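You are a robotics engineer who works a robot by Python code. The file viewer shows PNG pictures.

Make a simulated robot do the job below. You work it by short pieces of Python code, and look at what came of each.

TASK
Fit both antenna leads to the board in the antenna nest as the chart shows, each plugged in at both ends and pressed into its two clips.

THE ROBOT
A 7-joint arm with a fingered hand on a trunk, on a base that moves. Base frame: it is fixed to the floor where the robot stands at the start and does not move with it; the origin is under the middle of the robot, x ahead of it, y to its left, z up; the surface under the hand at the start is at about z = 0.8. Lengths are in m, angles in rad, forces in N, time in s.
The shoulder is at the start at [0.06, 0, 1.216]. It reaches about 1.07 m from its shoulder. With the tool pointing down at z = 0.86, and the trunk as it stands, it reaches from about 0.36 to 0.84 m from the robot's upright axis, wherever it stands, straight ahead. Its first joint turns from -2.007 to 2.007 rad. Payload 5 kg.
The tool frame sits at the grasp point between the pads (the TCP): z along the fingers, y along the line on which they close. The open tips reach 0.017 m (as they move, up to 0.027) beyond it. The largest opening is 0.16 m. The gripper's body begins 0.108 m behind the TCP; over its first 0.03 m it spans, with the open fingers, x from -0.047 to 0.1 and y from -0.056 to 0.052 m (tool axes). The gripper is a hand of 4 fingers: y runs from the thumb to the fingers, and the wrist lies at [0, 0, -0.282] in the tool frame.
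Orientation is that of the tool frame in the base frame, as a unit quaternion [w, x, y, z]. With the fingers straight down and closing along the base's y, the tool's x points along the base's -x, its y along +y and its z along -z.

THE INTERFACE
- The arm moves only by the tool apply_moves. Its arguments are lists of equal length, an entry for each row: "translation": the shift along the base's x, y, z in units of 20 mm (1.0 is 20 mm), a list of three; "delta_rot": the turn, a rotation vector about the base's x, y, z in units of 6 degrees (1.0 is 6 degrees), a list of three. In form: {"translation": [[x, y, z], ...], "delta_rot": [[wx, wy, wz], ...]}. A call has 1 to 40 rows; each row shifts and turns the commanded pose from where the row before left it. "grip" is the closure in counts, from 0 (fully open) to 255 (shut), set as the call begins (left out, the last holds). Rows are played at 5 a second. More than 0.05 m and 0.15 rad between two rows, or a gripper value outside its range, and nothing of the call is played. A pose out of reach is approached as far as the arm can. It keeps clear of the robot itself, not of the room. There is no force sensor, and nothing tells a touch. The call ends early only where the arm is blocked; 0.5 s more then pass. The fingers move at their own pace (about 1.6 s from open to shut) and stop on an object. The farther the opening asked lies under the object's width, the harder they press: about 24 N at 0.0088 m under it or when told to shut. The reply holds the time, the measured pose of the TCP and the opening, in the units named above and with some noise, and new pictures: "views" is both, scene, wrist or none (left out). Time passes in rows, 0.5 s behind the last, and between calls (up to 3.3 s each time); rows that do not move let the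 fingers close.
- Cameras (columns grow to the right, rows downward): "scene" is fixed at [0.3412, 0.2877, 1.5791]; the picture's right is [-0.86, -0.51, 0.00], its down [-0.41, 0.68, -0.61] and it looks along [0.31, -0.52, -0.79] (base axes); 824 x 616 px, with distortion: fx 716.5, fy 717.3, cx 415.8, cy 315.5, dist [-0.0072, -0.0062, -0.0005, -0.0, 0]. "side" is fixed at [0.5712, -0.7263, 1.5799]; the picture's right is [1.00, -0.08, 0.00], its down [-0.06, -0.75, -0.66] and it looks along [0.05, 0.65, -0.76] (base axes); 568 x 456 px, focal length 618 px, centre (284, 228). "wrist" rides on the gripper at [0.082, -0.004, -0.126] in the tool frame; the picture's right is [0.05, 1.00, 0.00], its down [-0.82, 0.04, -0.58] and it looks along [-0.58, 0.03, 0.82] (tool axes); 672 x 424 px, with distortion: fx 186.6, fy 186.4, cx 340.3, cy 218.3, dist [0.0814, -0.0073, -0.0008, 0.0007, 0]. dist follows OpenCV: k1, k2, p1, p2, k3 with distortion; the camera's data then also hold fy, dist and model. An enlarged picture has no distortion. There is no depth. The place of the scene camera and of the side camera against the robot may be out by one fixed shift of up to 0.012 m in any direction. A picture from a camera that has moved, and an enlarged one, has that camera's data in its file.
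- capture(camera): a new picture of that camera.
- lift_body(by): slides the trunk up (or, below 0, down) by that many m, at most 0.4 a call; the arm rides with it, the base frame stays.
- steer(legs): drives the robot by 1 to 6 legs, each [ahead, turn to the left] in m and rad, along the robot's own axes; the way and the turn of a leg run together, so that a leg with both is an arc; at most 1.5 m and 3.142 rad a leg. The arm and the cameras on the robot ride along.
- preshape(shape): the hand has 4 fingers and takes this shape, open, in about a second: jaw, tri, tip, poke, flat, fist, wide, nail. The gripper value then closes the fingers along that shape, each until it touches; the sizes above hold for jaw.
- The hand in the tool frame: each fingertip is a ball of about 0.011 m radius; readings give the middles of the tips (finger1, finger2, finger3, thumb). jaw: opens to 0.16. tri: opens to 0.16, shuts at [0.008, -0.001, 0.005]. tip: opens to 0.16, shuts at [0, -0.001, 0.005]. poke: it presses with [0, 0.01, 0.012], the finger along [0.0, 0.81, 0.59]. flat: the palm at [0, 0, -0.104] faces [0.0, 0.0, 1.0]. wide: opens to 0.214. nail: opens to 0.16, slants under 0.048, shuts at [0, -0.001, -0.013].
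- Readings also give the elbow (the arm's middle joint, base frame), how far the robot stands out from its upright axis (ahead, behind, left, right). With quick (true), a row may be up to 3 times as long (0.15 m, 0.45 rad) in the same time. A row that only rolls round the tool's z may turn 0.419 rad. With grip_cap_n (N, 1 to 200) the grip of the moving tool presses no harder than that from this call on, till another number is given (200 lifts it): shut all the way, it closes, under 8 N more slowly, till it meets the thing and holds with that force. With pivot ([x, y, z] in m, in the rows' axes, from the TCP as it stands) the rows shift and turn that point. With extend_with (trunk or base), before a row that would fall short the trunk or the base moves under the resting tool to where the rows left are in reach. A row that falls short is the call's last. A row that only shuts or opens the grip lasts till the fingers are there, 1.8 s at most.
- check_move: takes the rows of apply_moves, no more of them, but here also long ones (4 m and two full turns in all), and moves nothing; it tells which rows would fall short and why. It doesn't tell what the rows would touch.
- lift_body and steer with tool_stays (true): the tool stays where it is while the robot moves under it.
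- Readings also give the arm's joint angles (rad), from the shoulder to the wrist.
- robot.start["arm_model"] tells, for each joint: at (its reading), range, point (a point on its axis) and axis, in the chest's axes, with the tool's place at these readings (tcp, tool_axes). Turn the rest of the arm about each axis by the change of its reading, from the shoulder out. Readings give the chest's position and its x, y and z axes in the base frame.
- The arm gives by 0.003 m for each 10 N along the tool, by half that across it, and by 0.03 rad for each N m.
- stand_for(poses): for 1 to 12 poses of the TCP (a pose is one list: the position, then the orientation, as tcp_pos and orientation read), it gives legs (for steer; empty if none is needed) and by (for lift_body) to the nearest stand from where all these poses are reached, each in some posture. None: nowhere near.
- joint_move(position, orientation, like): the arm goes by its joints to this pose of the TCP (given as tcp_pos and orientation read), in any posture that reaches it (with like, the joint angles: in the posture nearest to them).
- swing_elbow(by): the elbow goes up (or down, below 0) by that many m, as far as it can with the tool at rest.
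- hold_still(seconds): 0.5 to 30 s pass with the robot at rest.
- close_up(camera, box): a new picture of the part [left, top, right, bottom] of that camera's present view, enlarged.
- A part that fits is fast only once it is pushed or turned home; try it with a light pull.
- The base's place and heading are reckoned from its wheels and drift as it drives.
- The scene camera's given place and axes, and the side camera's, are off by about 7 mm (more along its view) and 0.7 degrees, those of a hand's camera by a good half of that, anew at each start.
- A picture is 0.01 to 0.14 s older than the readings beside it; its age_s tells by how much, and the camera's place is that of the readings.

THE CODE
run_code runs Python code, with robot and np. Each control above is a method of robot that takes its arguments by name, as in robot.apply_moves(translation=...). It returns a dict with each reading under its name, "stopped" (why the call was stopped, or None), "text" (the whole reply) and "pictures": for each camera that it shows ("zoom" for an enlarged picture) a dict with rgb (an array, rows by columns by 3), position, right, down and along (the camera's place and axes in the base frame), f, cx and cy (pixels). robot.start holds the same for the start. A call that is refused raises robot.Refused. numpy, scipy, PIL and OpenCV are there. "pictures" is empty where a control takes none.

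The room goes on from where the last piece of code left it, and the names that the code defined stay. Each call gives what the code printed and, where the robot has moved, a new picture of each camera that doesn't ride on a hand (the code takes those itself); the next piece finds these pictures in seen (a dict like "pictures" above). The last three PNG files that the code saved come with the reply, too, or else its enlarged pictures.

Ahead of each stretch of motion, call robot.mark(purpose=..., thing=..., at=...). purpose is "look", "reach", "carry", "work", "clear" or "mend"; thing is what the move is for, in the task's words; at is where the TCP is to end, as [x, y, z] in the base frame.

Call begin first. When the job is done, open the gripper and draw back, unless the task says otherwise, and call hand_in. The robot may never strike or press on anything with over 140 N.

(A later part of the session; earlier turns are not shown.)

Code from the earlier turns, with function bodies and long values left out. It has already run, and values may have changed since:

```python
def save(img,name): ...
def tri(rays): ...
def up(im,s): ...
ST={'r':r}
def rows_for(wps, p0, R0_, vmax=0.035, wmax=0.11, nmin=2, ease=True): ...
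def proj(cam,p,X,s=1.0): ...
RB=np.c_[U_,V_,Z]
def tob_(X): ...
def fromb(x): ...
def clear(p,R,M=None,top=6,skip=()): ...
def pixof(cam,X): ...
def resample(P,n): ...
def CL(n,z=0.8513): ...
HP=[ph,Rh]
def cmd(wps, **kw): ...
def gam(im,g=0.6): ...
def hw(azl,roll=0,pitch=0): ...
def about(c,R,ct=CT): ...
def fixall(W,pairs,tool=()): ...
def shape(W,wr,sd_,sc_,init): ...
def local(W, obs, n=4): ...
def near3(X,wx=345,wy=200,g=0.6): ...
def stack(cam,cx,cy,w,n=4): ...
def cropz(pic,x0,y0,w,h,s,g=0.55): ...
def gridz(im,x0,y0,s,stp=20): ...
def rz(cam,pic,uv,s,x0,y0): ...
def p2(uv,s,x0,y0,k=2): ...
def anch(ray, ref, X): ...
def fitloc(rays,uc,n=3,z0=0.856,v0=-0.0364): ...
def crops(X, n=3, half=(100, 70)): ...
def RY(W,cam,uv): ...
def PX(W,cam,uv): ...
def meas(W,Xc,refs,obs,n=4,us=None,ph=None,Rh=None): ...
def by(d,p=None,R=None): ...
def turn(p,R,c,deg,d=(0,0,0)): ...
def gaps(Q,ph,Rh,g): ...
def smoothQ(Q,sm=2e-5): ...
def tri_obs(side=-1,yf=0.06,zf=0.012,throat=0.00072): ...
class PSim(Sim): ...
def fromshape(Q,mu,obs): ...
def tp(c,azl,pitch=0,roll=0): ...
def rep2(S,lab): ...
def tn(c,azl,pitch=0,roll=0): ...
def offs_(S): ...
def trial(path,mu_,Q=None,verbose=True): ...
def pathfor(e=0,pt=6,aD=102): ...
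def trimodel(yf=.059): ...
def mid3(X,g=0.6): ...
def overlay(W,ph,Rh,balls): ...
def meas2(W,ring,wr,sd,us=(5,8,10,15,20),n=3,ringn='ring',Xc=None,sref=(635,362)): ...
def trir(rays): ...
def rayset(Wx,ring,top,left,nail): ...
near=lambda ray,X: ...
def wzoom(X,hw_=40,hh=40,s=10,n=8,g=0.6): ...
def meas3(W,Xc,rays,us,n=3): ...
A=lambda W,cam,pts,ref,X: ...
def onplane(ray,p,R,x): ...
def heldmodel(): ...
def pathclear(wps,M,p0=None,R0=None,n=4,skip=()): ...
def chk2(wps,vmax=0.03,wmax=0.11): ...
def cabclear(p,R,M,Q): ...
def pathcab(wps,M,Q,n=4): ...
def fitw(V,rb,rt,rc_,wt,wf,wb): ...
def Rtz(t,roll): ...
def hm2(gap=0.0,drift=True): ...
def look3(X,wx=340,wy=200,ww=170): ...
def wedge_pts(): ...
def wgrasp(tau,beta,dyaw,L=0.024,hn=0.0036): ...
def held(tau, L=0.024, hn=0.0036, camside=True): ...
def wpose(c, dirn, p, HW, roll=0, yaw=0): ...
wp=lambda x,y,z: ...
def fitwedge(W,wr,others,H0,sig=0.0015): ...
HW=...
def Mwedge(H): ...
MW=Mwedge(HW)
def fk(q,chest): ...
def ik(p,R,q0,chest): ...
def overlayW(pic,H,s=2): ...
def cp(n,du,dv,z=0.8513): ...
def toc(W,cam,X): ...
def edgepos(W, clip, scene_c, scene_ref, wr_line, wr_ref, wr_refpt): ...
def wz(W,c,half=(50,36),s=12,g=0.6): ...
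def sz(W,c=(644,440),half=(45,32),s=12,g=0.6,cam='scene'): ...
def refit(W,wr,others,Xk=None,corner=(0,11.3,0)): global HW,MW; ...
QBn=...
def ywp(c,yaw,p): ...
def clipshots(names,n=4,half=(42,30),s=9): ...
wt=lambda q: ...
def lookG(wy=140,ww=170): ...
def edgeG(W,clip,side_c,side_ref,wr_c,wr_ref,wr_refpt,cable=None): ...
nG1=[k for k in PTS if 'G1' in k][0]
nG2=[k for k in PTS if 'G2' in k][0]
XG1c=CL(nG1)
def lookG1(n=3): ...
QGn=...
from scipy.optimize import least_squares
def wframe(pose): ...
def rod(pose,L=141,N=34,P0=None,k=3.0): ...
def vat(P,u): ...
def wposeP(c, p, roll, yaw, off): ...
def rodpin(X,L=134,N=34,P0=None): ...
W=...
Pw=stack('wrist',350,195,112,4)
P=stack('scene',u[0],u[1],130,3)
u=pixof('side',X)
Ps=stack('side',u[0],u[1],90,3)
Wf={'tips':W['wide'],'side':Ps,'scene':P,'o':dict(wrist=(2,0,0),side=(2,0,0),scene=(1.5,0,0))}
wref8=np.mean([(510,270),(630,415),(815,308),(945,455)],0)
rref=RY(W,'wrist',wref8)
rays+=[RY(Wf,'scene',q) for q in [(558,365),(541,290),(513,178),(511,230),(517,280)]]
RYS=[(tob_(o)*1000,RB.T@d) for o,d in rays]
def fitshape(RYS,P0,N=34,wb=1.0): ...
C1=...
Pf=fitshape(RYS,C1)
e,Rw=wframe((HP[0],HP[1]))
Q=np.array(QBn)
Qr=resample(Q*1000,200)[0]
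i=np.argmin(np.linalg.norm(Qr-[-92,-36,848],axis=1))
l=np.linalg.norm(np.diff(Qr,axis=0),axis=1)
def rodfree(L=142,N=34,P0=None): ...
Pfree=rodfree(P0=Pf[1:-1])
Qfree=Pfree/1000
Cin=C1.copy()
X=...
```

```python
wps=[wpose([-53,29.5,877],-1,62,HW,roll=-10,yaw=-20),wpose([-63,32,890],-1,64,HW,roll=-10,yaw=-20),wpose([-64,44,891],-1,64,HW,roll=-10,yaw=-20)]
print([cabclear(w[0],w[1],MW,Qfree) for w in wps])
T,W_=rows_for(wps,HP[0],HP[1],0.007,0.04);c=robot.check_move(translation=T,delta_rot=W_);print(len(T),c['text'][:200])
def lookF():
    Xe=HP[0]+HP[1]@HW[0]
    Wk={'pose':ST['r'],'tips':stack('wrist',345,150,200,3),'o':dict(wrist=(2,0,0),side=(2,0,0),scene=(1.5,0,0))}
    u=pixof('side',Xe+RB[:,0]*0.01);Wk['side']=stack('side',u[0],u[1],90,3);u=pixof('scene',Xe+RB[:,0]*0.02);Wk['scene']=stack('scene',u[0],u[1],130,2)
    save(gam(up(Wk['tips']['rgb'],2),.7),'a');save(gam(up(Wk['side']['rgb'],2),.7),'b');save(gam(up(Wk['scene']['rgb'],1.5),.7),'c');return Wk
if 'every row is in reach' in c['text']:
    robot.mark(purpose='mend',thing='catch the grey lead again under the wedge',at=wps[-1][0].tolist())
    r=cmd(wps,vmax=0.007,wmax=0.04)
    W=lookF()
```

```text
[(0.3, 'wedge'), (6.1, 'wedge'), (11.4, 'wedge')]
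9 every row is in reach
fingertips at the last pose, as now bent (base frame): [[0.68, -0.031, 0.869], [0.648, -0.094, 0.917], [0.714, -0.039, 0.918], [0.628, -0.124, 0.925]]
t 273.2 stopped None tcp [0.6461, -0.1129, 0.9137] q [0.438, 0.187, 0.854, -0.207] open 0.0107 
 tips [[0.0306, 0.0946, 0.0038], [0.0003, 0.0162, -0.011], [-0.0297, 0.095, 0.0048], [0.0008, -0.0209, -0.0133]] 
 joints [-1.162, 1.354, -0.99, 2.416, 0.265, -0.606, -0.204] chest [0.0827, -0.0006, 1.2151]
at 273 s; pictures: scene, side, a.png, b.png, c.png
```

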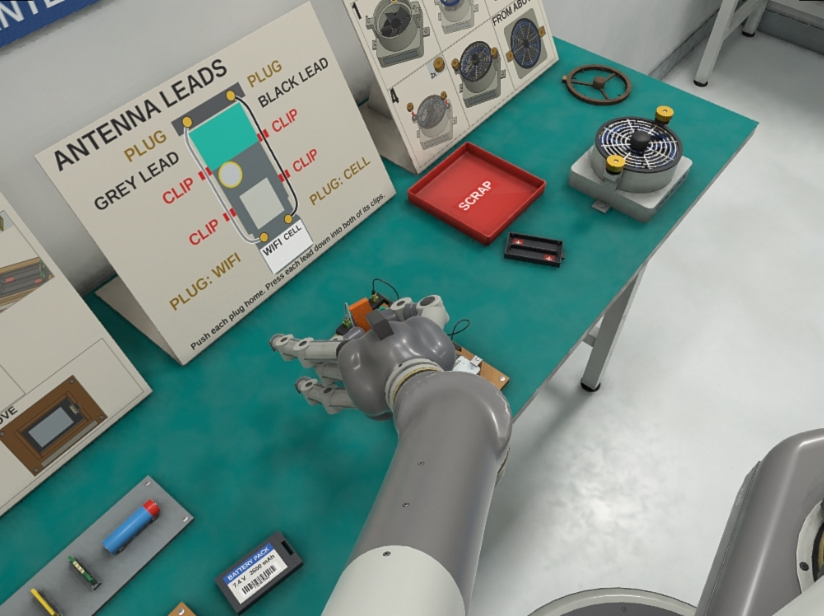

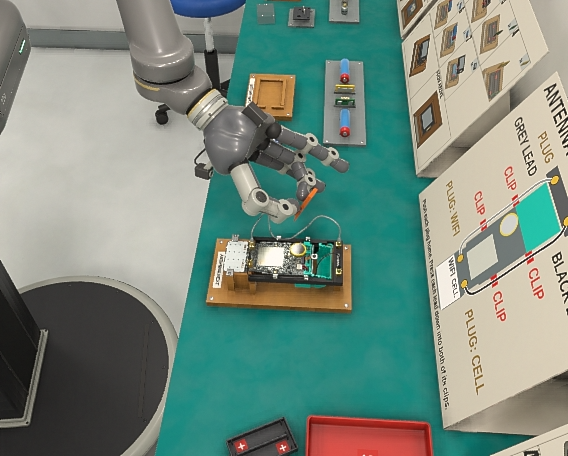

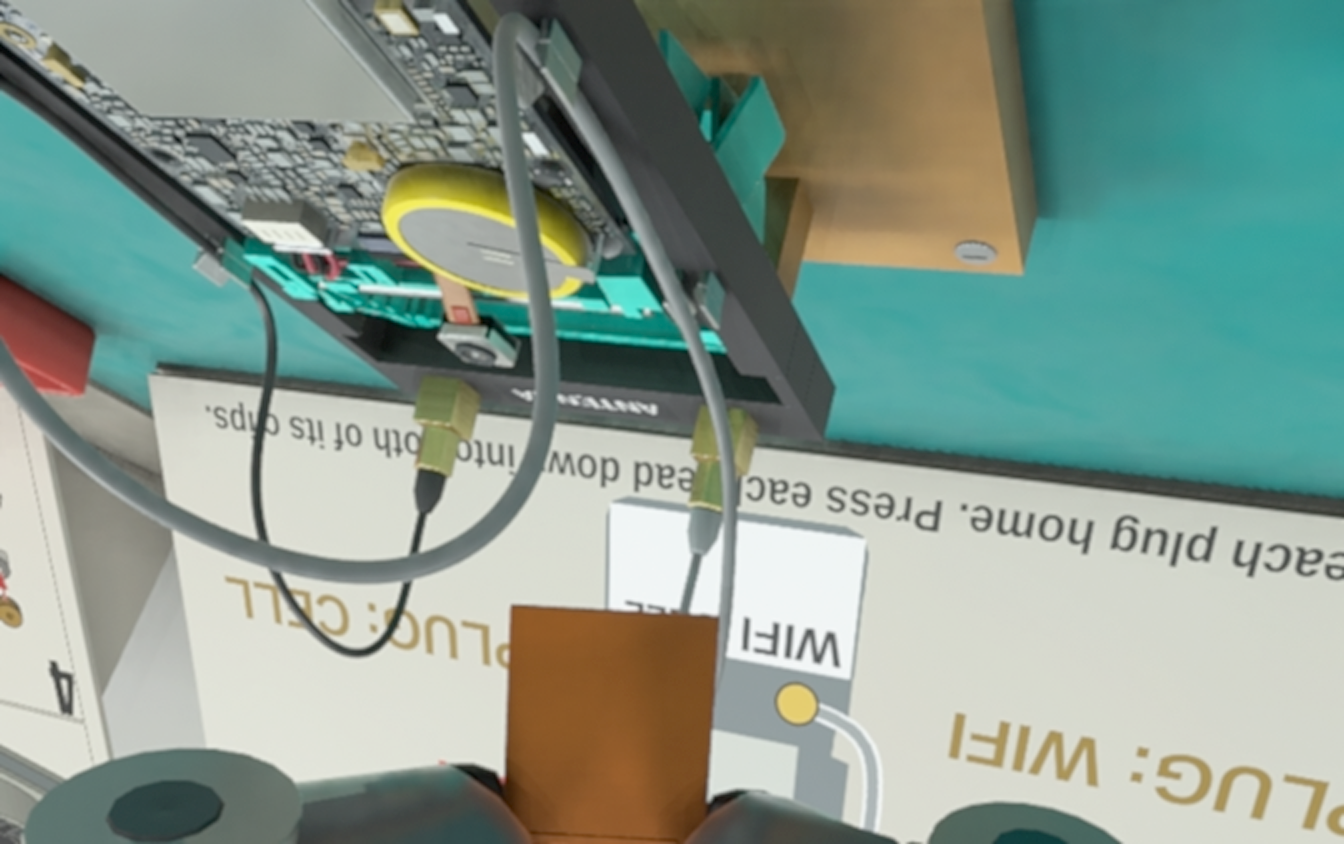

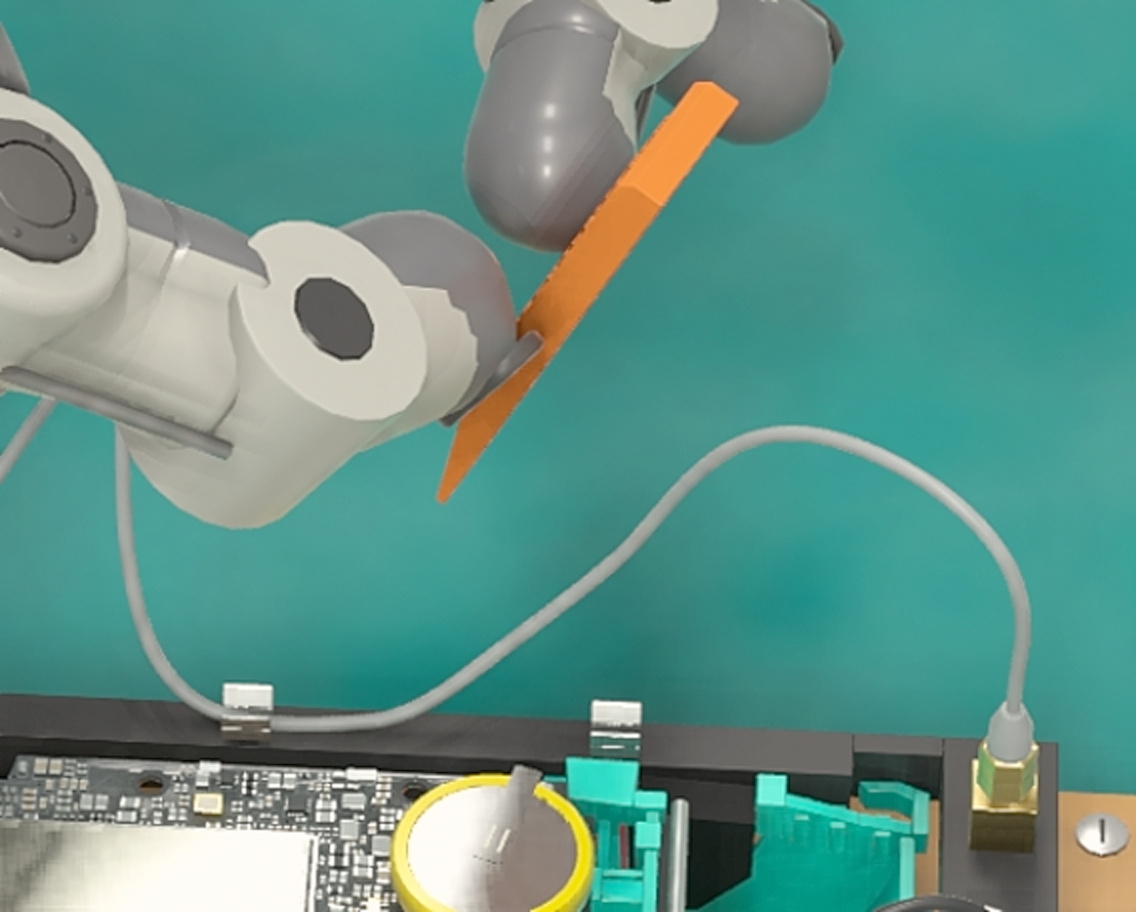

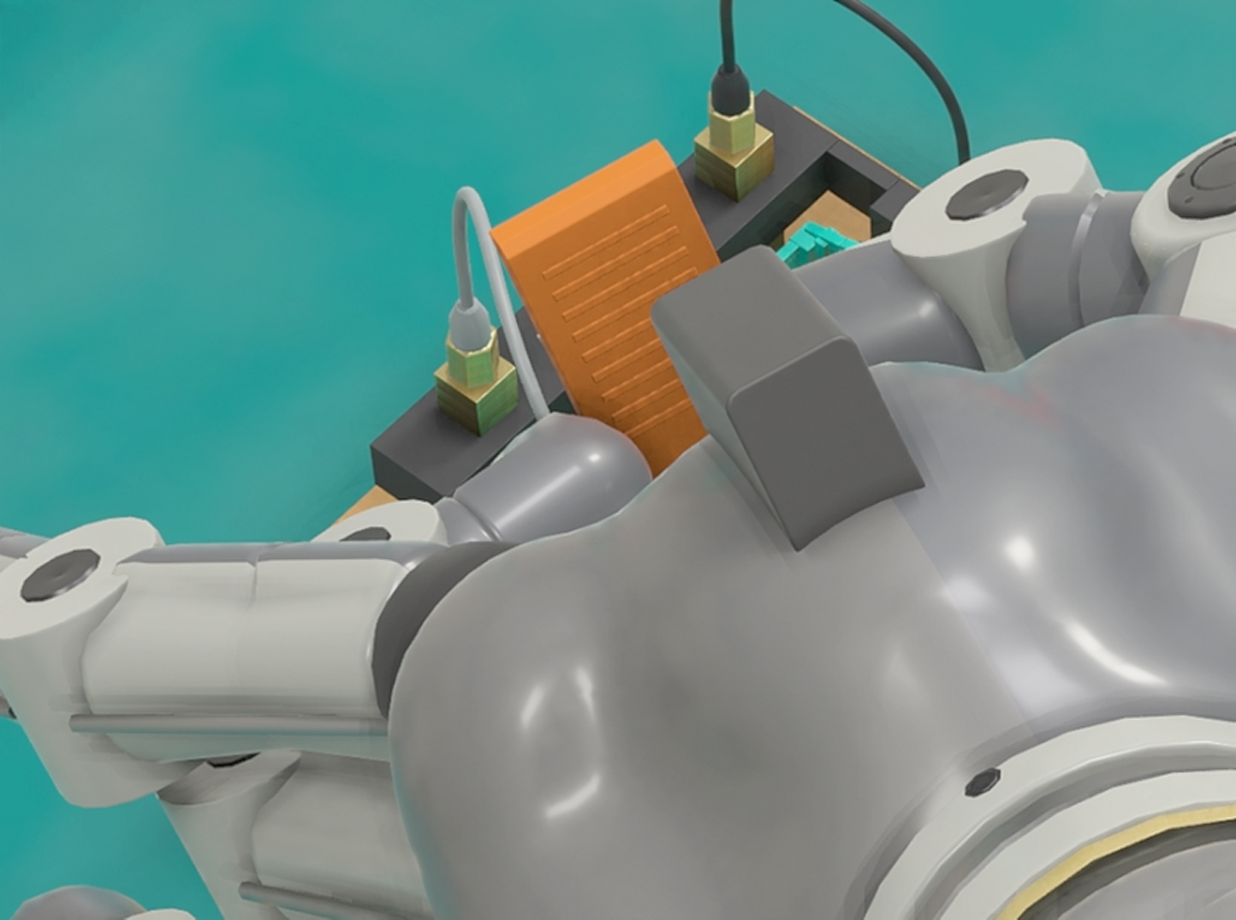

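```python
Wc=W
P3=stack('wrist',350,128,112,3);c=proj('wrist',P3,XG1c)[0];x0,y0=int(c[0]-75),int(c[1]-50);save(cropz(P3,x0,y0,150,100,8,0.6),'a');print(x0,y0)
Wz={'tips':P3,'o':dict(wrist=(8,x0,y0))}
rays=[RY(Wc,'wrist',q) for q in [(572,97),(610,165),(650,243),(685,320),(712,390),(728,470),(728,560),(722,640),(692,580)]]
print('G1 in wrist',toc(Wc,'wrist',XG1c),'G2',toc(Wc,'wrist',CL(nG2)))
print('G1 in side',toc(Wc,'side',XG1c),'G2',toc(Wc,'side',CL(nG2)))
```

```text
245 212
G1 in wrist [[689.7651 330.491 ]] G2 [[533.3401 109.8652]]
G1 in side [[614.885  720.2064]] G2 [[246.8395 703.3097]]
at 273 s; pictures: a.png
```

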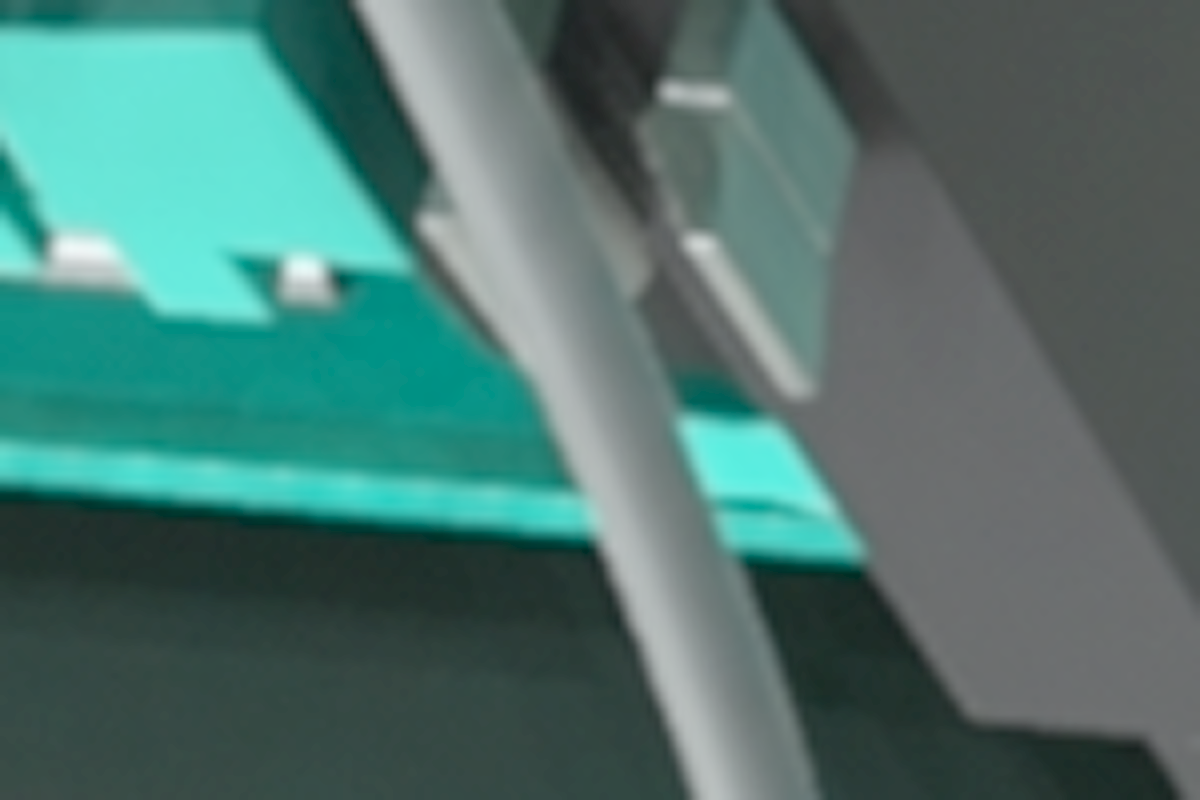

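```python
rref=RY(Wz,'wrist',np.mean([(435,220),(535,365),(700,243),(800,390)],0))
rays=[anch(RY(Wc,'wrist',q),rref,XG1c) for q in [(572,97),(610,165),(650,243),(685,320),(712,390),(728,470),(728,560),(722,640),(692,580)]]
rays+=[RY(Wc,'side',q) for q in [(300,722),(360,722),(410,712),(460,680),(520,635),(570,597),(615,560),(660,510),(710,460),(760,436),(800,433),(860,447),(930,483),(990,540),(1020,600),(1018,680)]]
rays+=[RY(Wc,'scene',q) for q in [(541,412),(515,345),(495,270),(478,205),(467,191),(460,230),(465,290)]]
RYS=[(tob_(o)*1000,RB.T@d) for o,d in rays]
Pf2=fitshape(RYS,Pf[1:-1],wb=0.5);s=np.r_[0,np.cumsum(np.linalg.norm(np.diff(Pf2,axis=0),axis=1))];print(np.c_[s,Pf2].round(1))
X,e=tri([anch(RY(Wc,'wrist',(512,605)),rref,XG1c),RY(Wc,'side',(442,502))]);print('inner corner',(tob_(X)*1000).round(1),np.round(np.array(e)*1000,2),'model',(tob_(HP[0]+HP[1]@wt((0,11.3,0)))*1000).round(1))
```

```text
L 147.24836899690263 res [0.  0.  0.  0.  0.  0.  0.  0.  0.3 0.1 0.  0.2 0.1 0.  0.  0.  0.  0.  0.  0.  0.1 0.  0.  0.  0.  0.  0.  0.  0.  0.  0.1 0.1]
[[  0.  -92.   36.9 848. ]
 [  4.3 -87.7  36.9 848. ]
 [  8.7 -83.3  36.9 848.1]
 [ 13.  -79.   36.9 848.4]
 [ 17.3 -74.8  37.2 849.2]
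 [ 21.6 -70.8  38.1 850.7]
 [ 26.  -67.3  39.5 852.8]
 [ 30.3 -64.   41.  855.2]
 [ 34.7 -60.8  42.5 857.7]
 [ 39.  -57.5  43.8 860.3]
 [ 43.4 -54.3  45.  863. ]
 [ 47.7 -51.2  45.9 865.9]
 [ 52.1 -48.4  46.5 869.2]
 [ 56.4 -46.   46.9 872.7]
 [ 60.8 -43.8  47.2 876.5]
 [ 65.1 -41.8  47.3 880.4]
 [ 69.5 -39.7  47.3 884.2]
 [ 73.8 -37.4  47.  887.9]
 [ 78.2 -34.8  46.4 891.3]
 [ 82.5 -31.8  45.5 894.3]
 [ 86.8 -28.6  44.  896.8]
 [ 91.2 -25.2  42.2 898.9]
 [ 95.5 -21.8  40.  900.4]
 [ 99.8 -18.4  37.5 901.5]
 [104.2 -15.   35.  902.1]
 [108.5 -11.5  32.4 901.9]
 [112.8  -8.1  30.  900.7]
 [117.1  -5.   28.1 898.4]
 [121.4  -2.5  26.7 895.2]
 [125.7  -0.8  25.9 891.4]
 [130.    0.2  25.6 887.2]
 [134.3   0.5  25.7 882.9]
 [138.6   0.5  26.  878.6]
 [142.9   0.3  26.1 874.3]
 [147.2   0.   26.  870. ]]
inner corner [-68.5  33.6 893.4] [0.11 0.11] model [-67.9  33.5 892.8]
at 273 s; pictures: none, as the robot has not moved
```

```python
OFF=-6.6;PY=(64,-10,-20)
wps=[wposeP([-54,46.3,877],*PY,OFF),wposeP([-49.2,46.2,868],*PY,OFF),wposeP([-46,40.5,862.5],*PY,OFF),wposeP([-44.3,36.8,860],*PY,OFF)]
for w in wps: print(clear(w[0],w[1],MW,top=2,skip=('orange',)),cabclear(w[0],w[1],MW,QBn),cabclear(w[0],w[1],MW,QGn))
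T,W_=rows_for(wps,HP[0],HP[1],0.005,0.04);c=robot.check_move(translation=T,delta_rot=W_);print(len(T),c['text'][:100])
def lookG2(n=3):
    Xe=HP[0]+HP[1]@HW[0];P3=stack('wrist',345,165,112,n);Wk={'tips':P3,'pose':ST['r']}
    c=proj('wrist',P3,XG1c)[0];x0,y0=int(c[0]-110),int(c[1]-60);save(cropz(P3,x0,y0,210,140,6,0.6),'a')
    u=pixof('side',Xe);Wk['side']=stack('side',u[0],u[1],90,n);c=proj('side',Wk['side'],XG1c)[0];x1,y1=int(c[0]-105),int(c[1]-90);save(cropz(Wk['side'],x1,y1,210,140,6,0.6),'b')
    Wk['o']=dict(wrist=(6,x0,y0),side=(6,x1,y1));Wk['wide']=stack('wrist',336,160,190,1);save(gam(up(Wk['wide']['rgb'],2),.8),'c');return Wk
if 'every row is in reach' in c['text']:
    robot.mark(purpose='work',thing='grey lead into its clip nearer the antenna, with the wedge',at=wps[-1][0].tolist())
    r=cmd(wps,vmax=0.005,wmax=0.04)
    W=lookG2()
```

```text
[(26.8, 'wedge', 'clipG1'), (42.2, 'park1d', 'table')] (44.7, 'tdip') (25.8, 'tdip')
[(17.5, 'wedge', 'clipG1'), (33.2, 'park1d', 'table')] (40.6, 'tdip') (20.5, 'tdip')
[(11.1, 'wedge', 'clipG1'), (27.7, 'park1d', 'table')] (34.9, 'tdip') (19.1, 'tdip')
[(8.1, 'wedge', 'clipG1'), (25.2, 'park1d', 'table')] (31.9, 'tdip') (19.4, 'tdip')
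11 every row is in reach
fingertips at the last pose, as now bent (base frame): [[0.702, -0.035, 0.837]
t 275.8 stopped None tcp [0.6681, -0.1173, 0.8822] q [0.438, 0.188, 0.854, -0.207] open 0.0107 
 tips [[0.0306, 0.0946, 0.0038], [0.0003, 0.0162, -0.011], [-0.0297, 0.095, 0.0048], [0.0008, -0.0209, -0.0133]] 
 joints [-1.112, 1.433, -0.953, 2.318, 0.295, -0.592, -0.195] chest [0.0827, -0.0006, 1.2151]
at 276 s; pictures: scene, side, a.png, b.png, c.png
```

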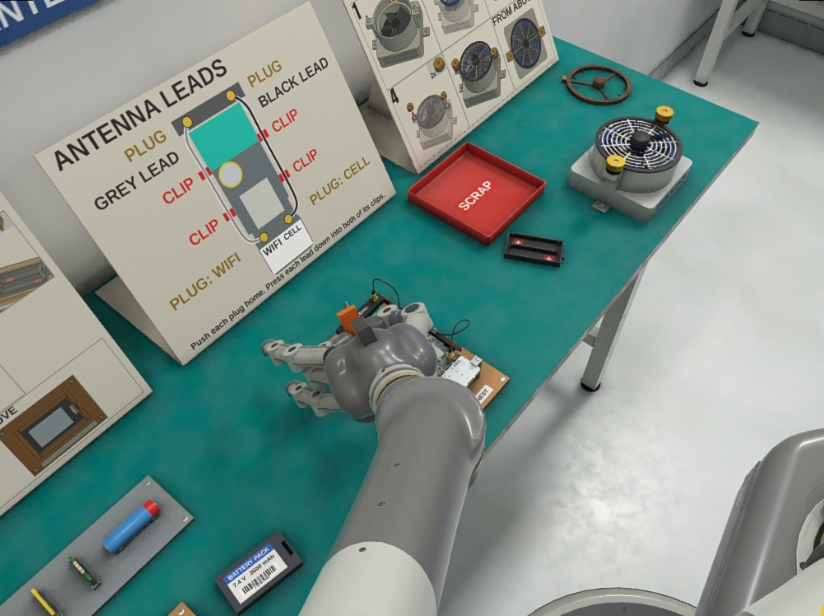

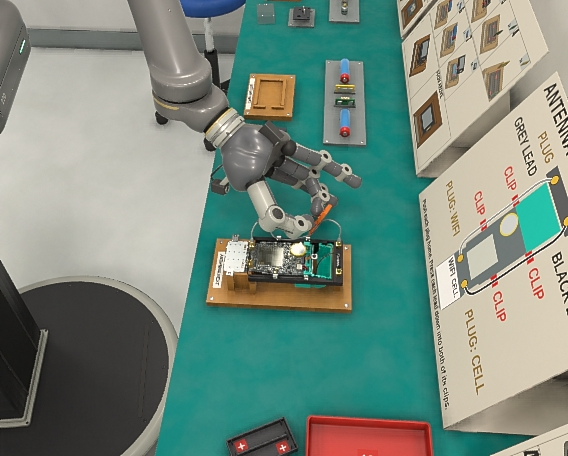

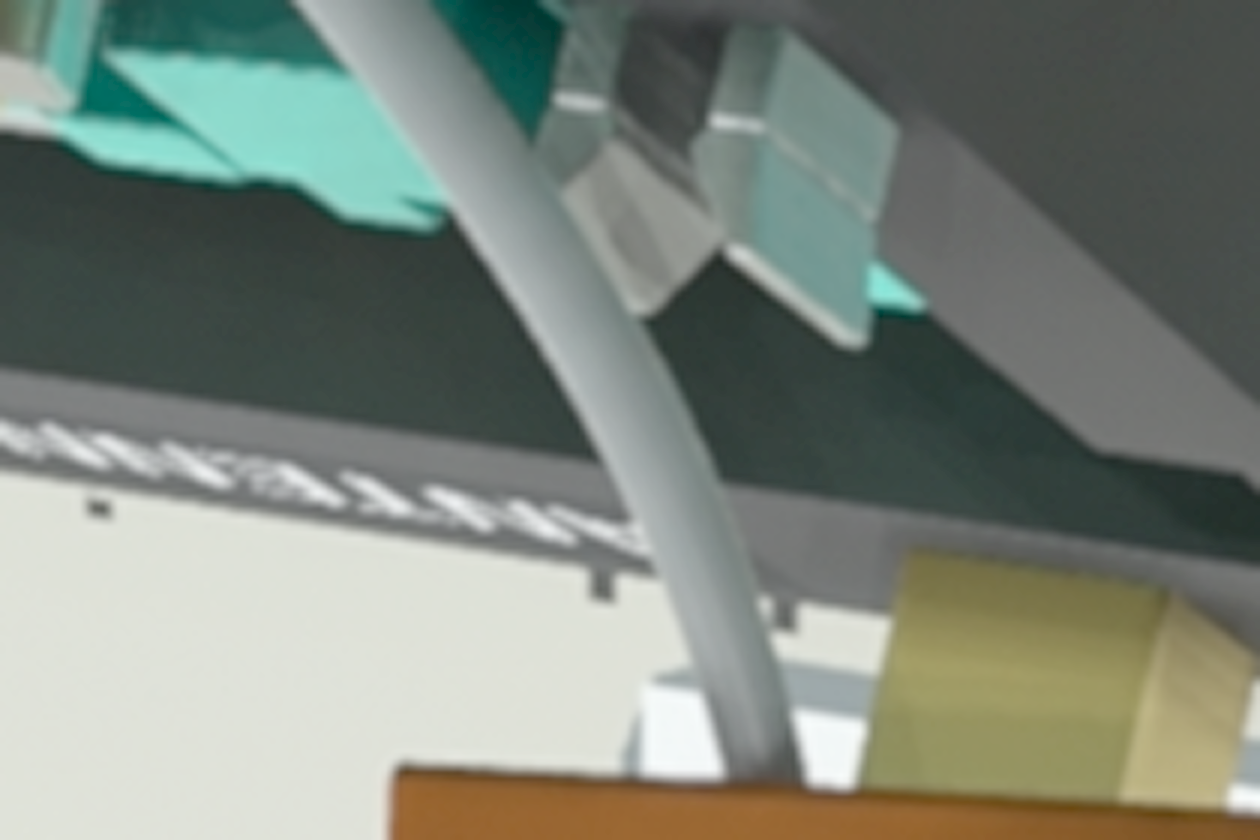

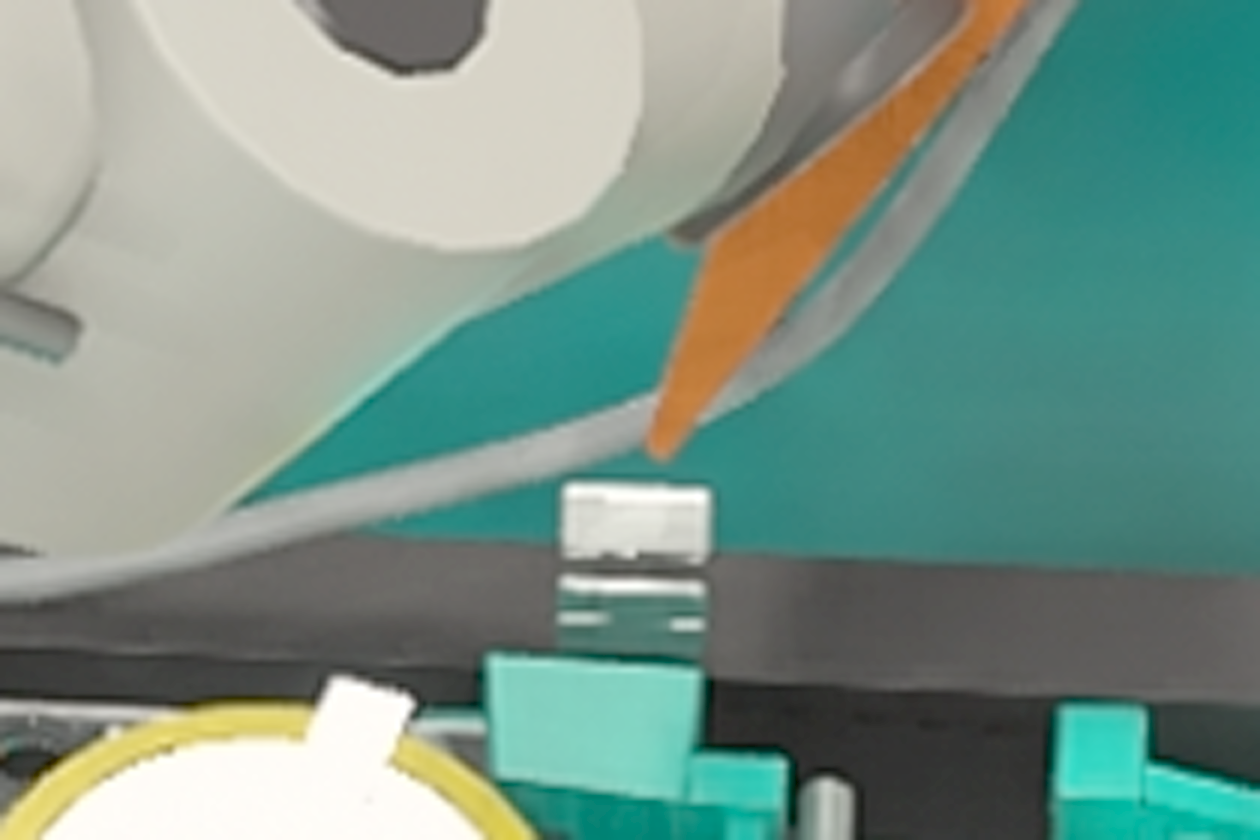

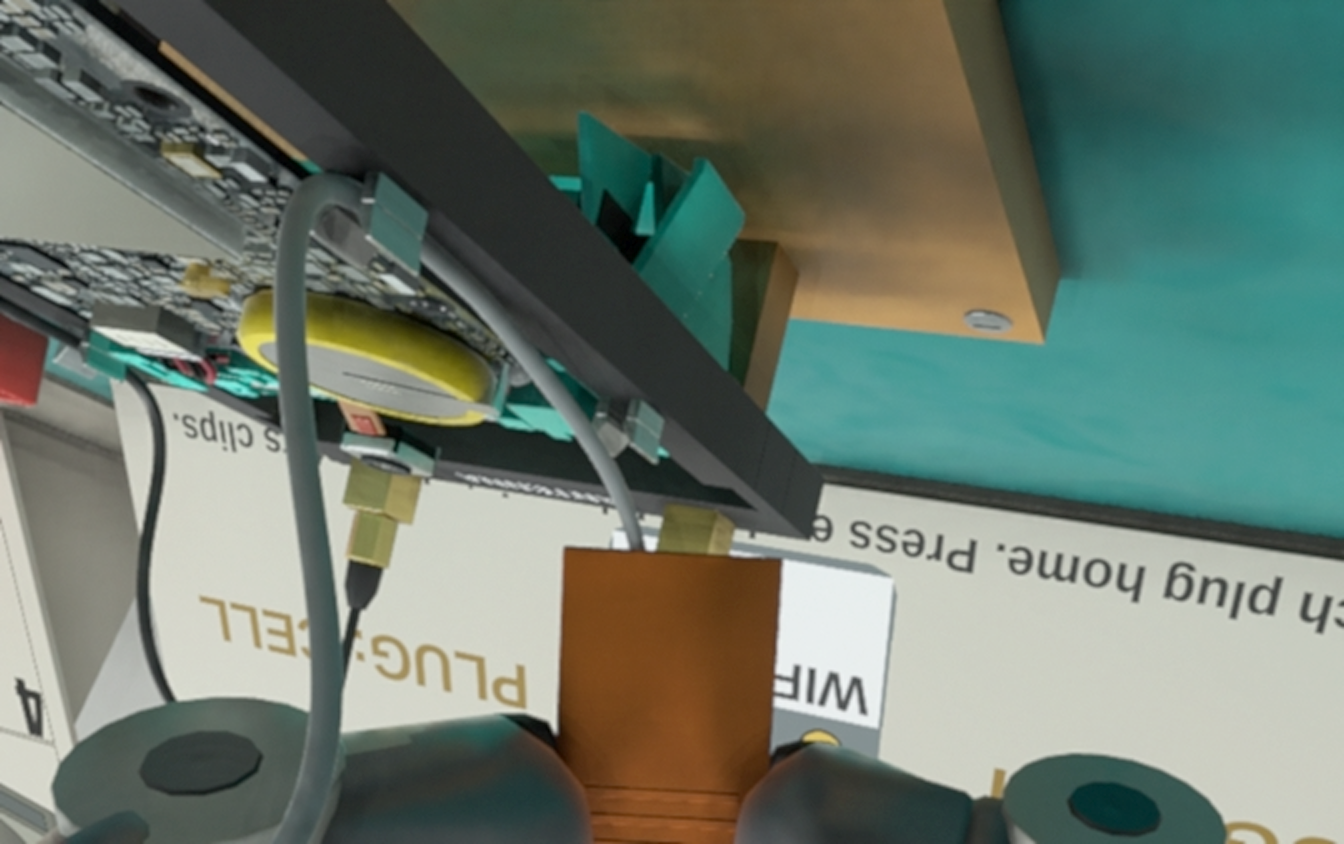

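```python
XL=fromb([-0.0471,0.03945,0.8513])
def meas(W,wref,sref,wc,sc,wl,sl):
    rw=RY(W,'wrist',wref);rs=RY(W,'side',sref)
    if wc is not None:
        X,e=tri([anch(RY(W,'wrist',wc),rw,XL),anch(RY(W,'side',sc),rs,XL)]);m=tob_(HP[0]+HP[1]@wt((0,11.3,0)))*1000
        print('corner',(tob_(X)*1000).round(1),np.round(np.array(e)*1000,2),'minus model',(tob_(X)*1000-m).round(1))
    if wl is not None:
        wl=np.array(wl,float);wl=resample(np.c_[wl,np.zeros(len(wl))],200)[0][:,:2];R_=[anch(RY(W,'wrist',q),rw,XL) for q in wl]
        for q in sl:
            r=anch(RY(W,'side',q),rs,XL);b=min((np.abs(tri([r,x])[1]).sum(),i) for i,x in enumerate(R_));Y,e=tri([r,R_[b[1]]]);print(q,wl[b[1]].round(),(tob_(Y)*1000).round(1),round(b[0]*1000,2))
meas(W,(795,297),(637,489),(395,768),(660,458),[(362,0),(440,110),(510,215),(570,310),(630,410),(690,535),(735,660),(765,780)],[(300,517),(400,490),(500,463),(570,443),(640,420),(720,397),(780,368)])
```

```text
corner [-46.2  32.4 861.7] [0.08 0.08] minus model [-0.3 -0.   1. ]
(300, 517) [396.  47.] [-60.7  37.2 851.2] 0.03
(400, 490) [499. 198.] [-56.7  37.7 852.6] 0.01
(500, 463) [589. 341.] [-52.7  38.1 854.1] 0.02
(570, 443) [646. 441.] [-49.9  38.4 855.2] 0.04
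(640, 420) [698. 554.] [-47.1  38.6 856.7] 0.04
(720, 397) [740. 676.] [-43.9  38.6 858.4] 0.02
(780, 368) [765. 780.] [-41.6  38.7 860. ] 0.23
at 276 s; pictures: none, as the robot has not moved
```

```python
wps=[wposeP([-43.0,35.0,857],*PY,OFF),wposeP([-41.5,35.0,850.8],*PY,OFF)]
r=cmd(wps,vmax=0.003,wmax=0.04)
W=lookG2()
```

```text
t 277.2 stopped None tcp [0.6707, -0.1192, 0.8728] q [0.438, 0.188, 0.854, -0.207] open 0.0107 
 tips [[0.0306, 0.0946, 0.0038], [0.0003, 0.0162, -0.011], [-0.0297, 0.095, 0.0048], [0.0008, -0.0209, -0.0133]] 
 joints [-1.103, 1.459, -0.941, 2.3, 0.312, -0.593, -0.19] chest [0.0829, -0.0007, 1.2151]
at 277 s; pictures: scene, side, a.png, b.png, c.png
```

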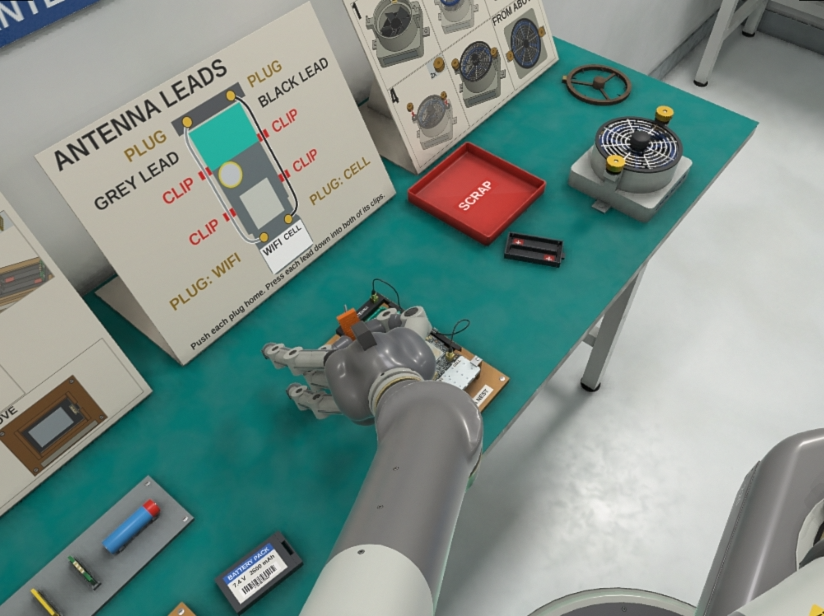

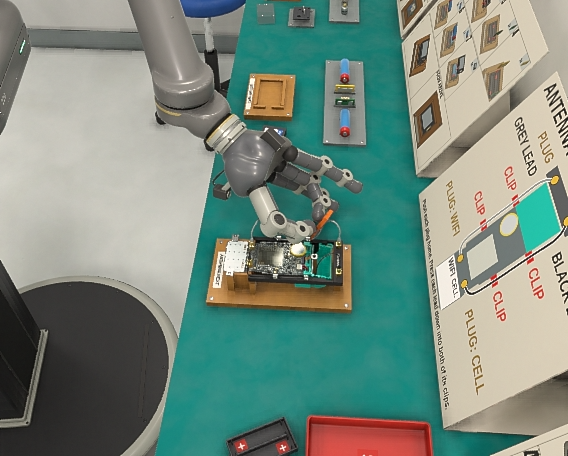

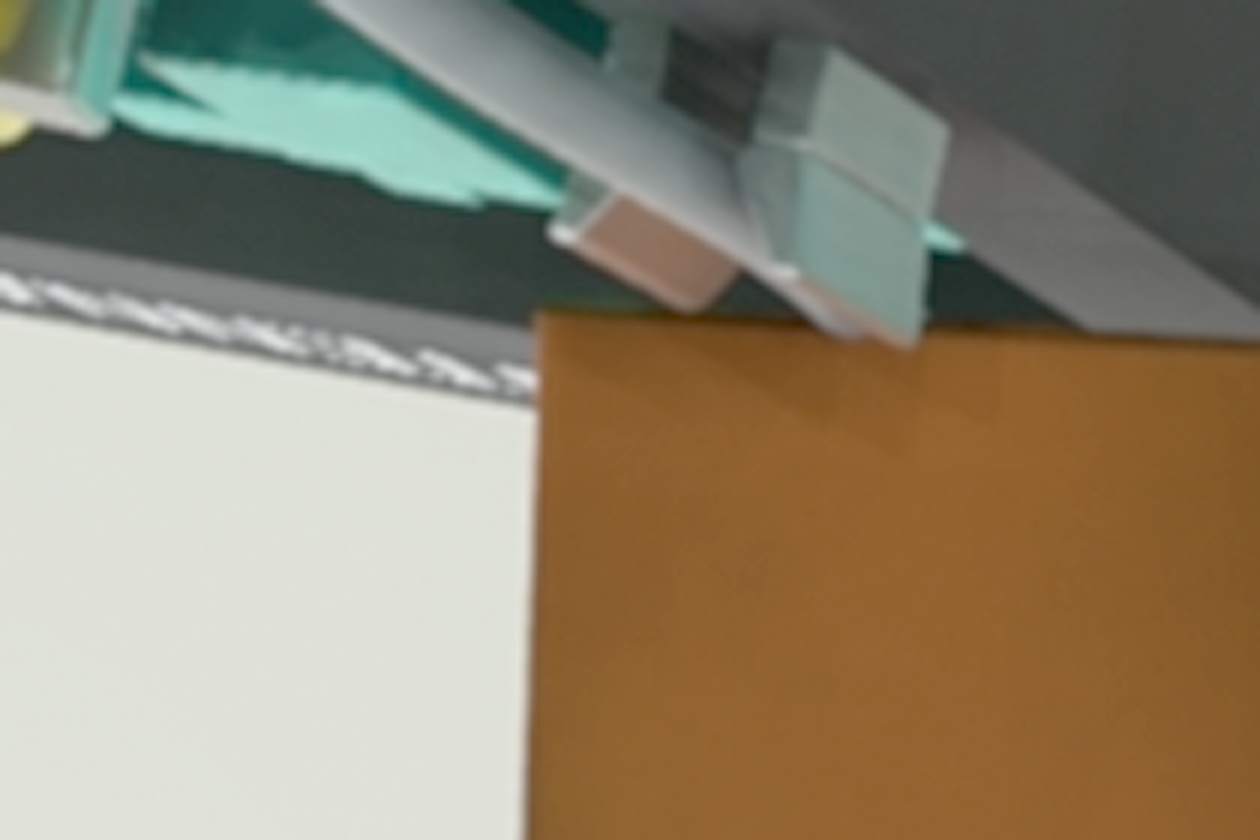

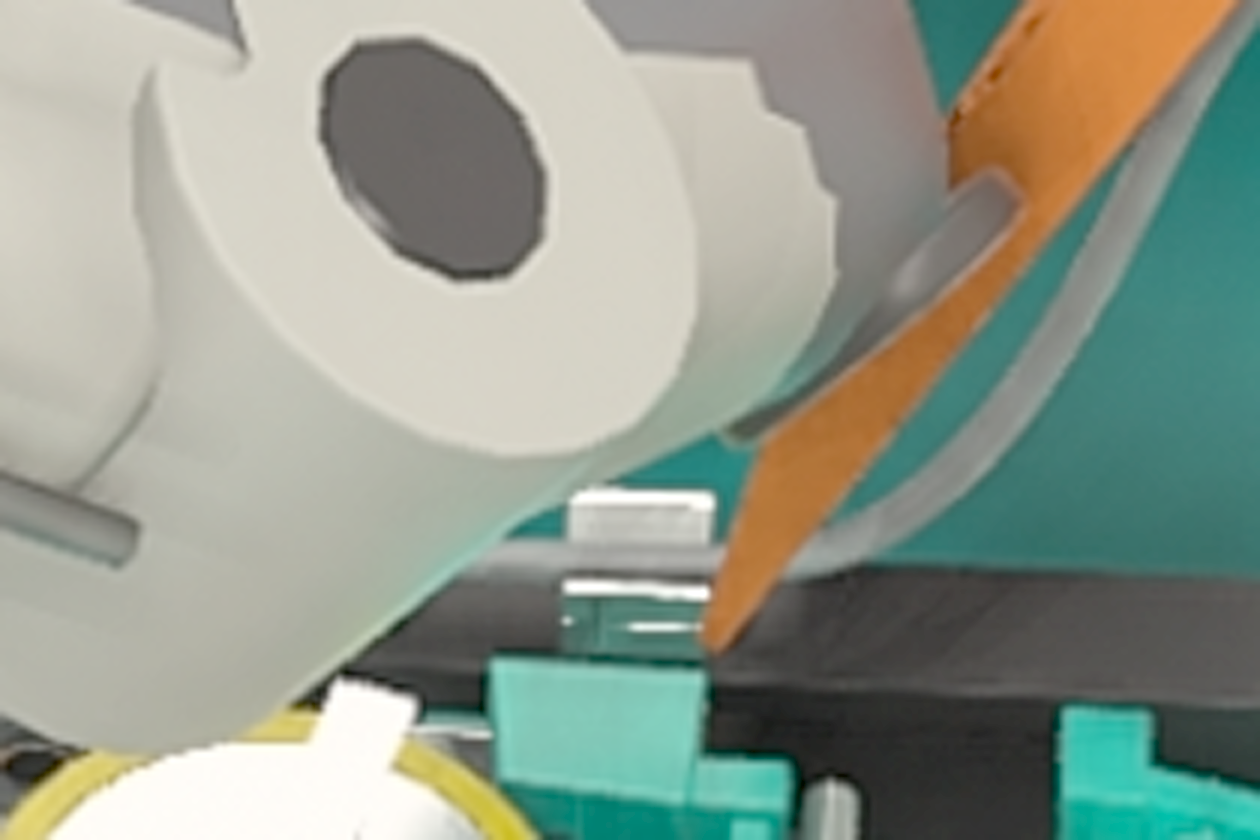

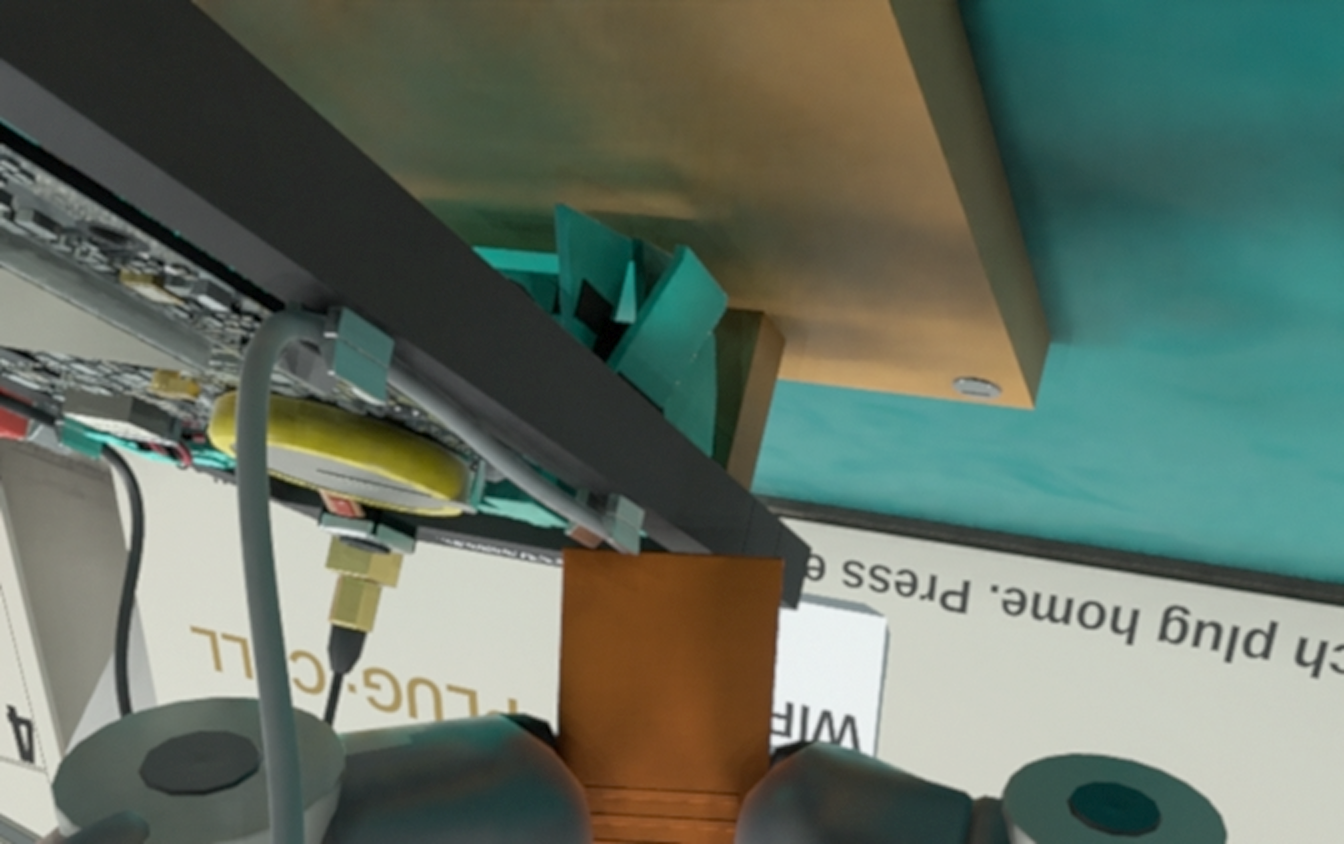

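```python
meas(W,(845,309),(643,495),(537,313),(715,650),[(380,0),(480,62),(580,122),(680,180),(760,235),(850,315)],[(500,558),(540,560),(570,562),(640,564),(710,567)])
print(tob_(HP[0]+HP[1]@wt((0,11.3,0)))*1000)
```

```text
corner [-43.9  31.  851.9] [0.03 0.03] minus model [-0.8  0.3  0.3]
(500, 558) [622. 146.] [-52.8  36.9 849.9] 0.01
(540, 560) [659. 167.] [-51.2  36.9 849.9] 0.01
(570, 562) [686. 183.] [-49.9  36.9 849.9] 0.01
(640, 564) [745. 223.] [-47.1  36.9 850. ] 0.02
(710, 567) [798. 266.] [-44.2  36.8 850.1] 0.01
[-43.1075  30.6505 851.5669]
at 277 s; pictures: none, as the robot has not moved
```

```python
OFF=-7.0;PY=(63,-7,-12)
wps=[wposeP([-41.3,37.0,850.0],*PY,OFF),wposeP([-41.3,37.0,846.4],*PY,OFF)]
for w in wps: print(clear(w[0],w[1],MW,top=3,skip=('orange',)),cabclear(w[0],w[1],MW,QBn),cabclear(w[0],w[1],MW,QGn))
robot.mark(purpose='work',thing='press the grey lead into its clip nearer the antenna',at=wps[-1][0].tolist())
r=cmd(wps,vmax=0.0012,wmax=0.04)
W=lookG2()
```

```text
[(1.1, 'wedge', 'teal'), (17.7, 'tnail', 'clipG1'), (18.1, 'ttip', 'clipG1')] (28.2, 'tdip') (19.9, 'tdip')
[(-0.3, 'wedge', 'railG'), (14.3, 'tnail', 'clipG1'), (14.5, 'ttip', 'clipG1')] (26.8, 'tdip') (16.7, 'tdip')
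t 279.2 stopped None tcp [0.6708, -0.1154, 0.8688] q [0.436, 0.141, 0.876, -0.153] open 0.0107 
 tips [[0.0306, 0.0946, 0.0038], [0.0003, 0.0162, -0.011], [-0.0297, 0.095, 0.0048], [0.0008, -0.0209, -0.0133]] 
 joints [-1.005, 1.419, -0.929, 2.349, 0.271, -0.873, -0.141] chest [0.0827, -0.0007, 1.2152]
at 279 s; pictures: scene, side, a.png, b.png, c.png
```

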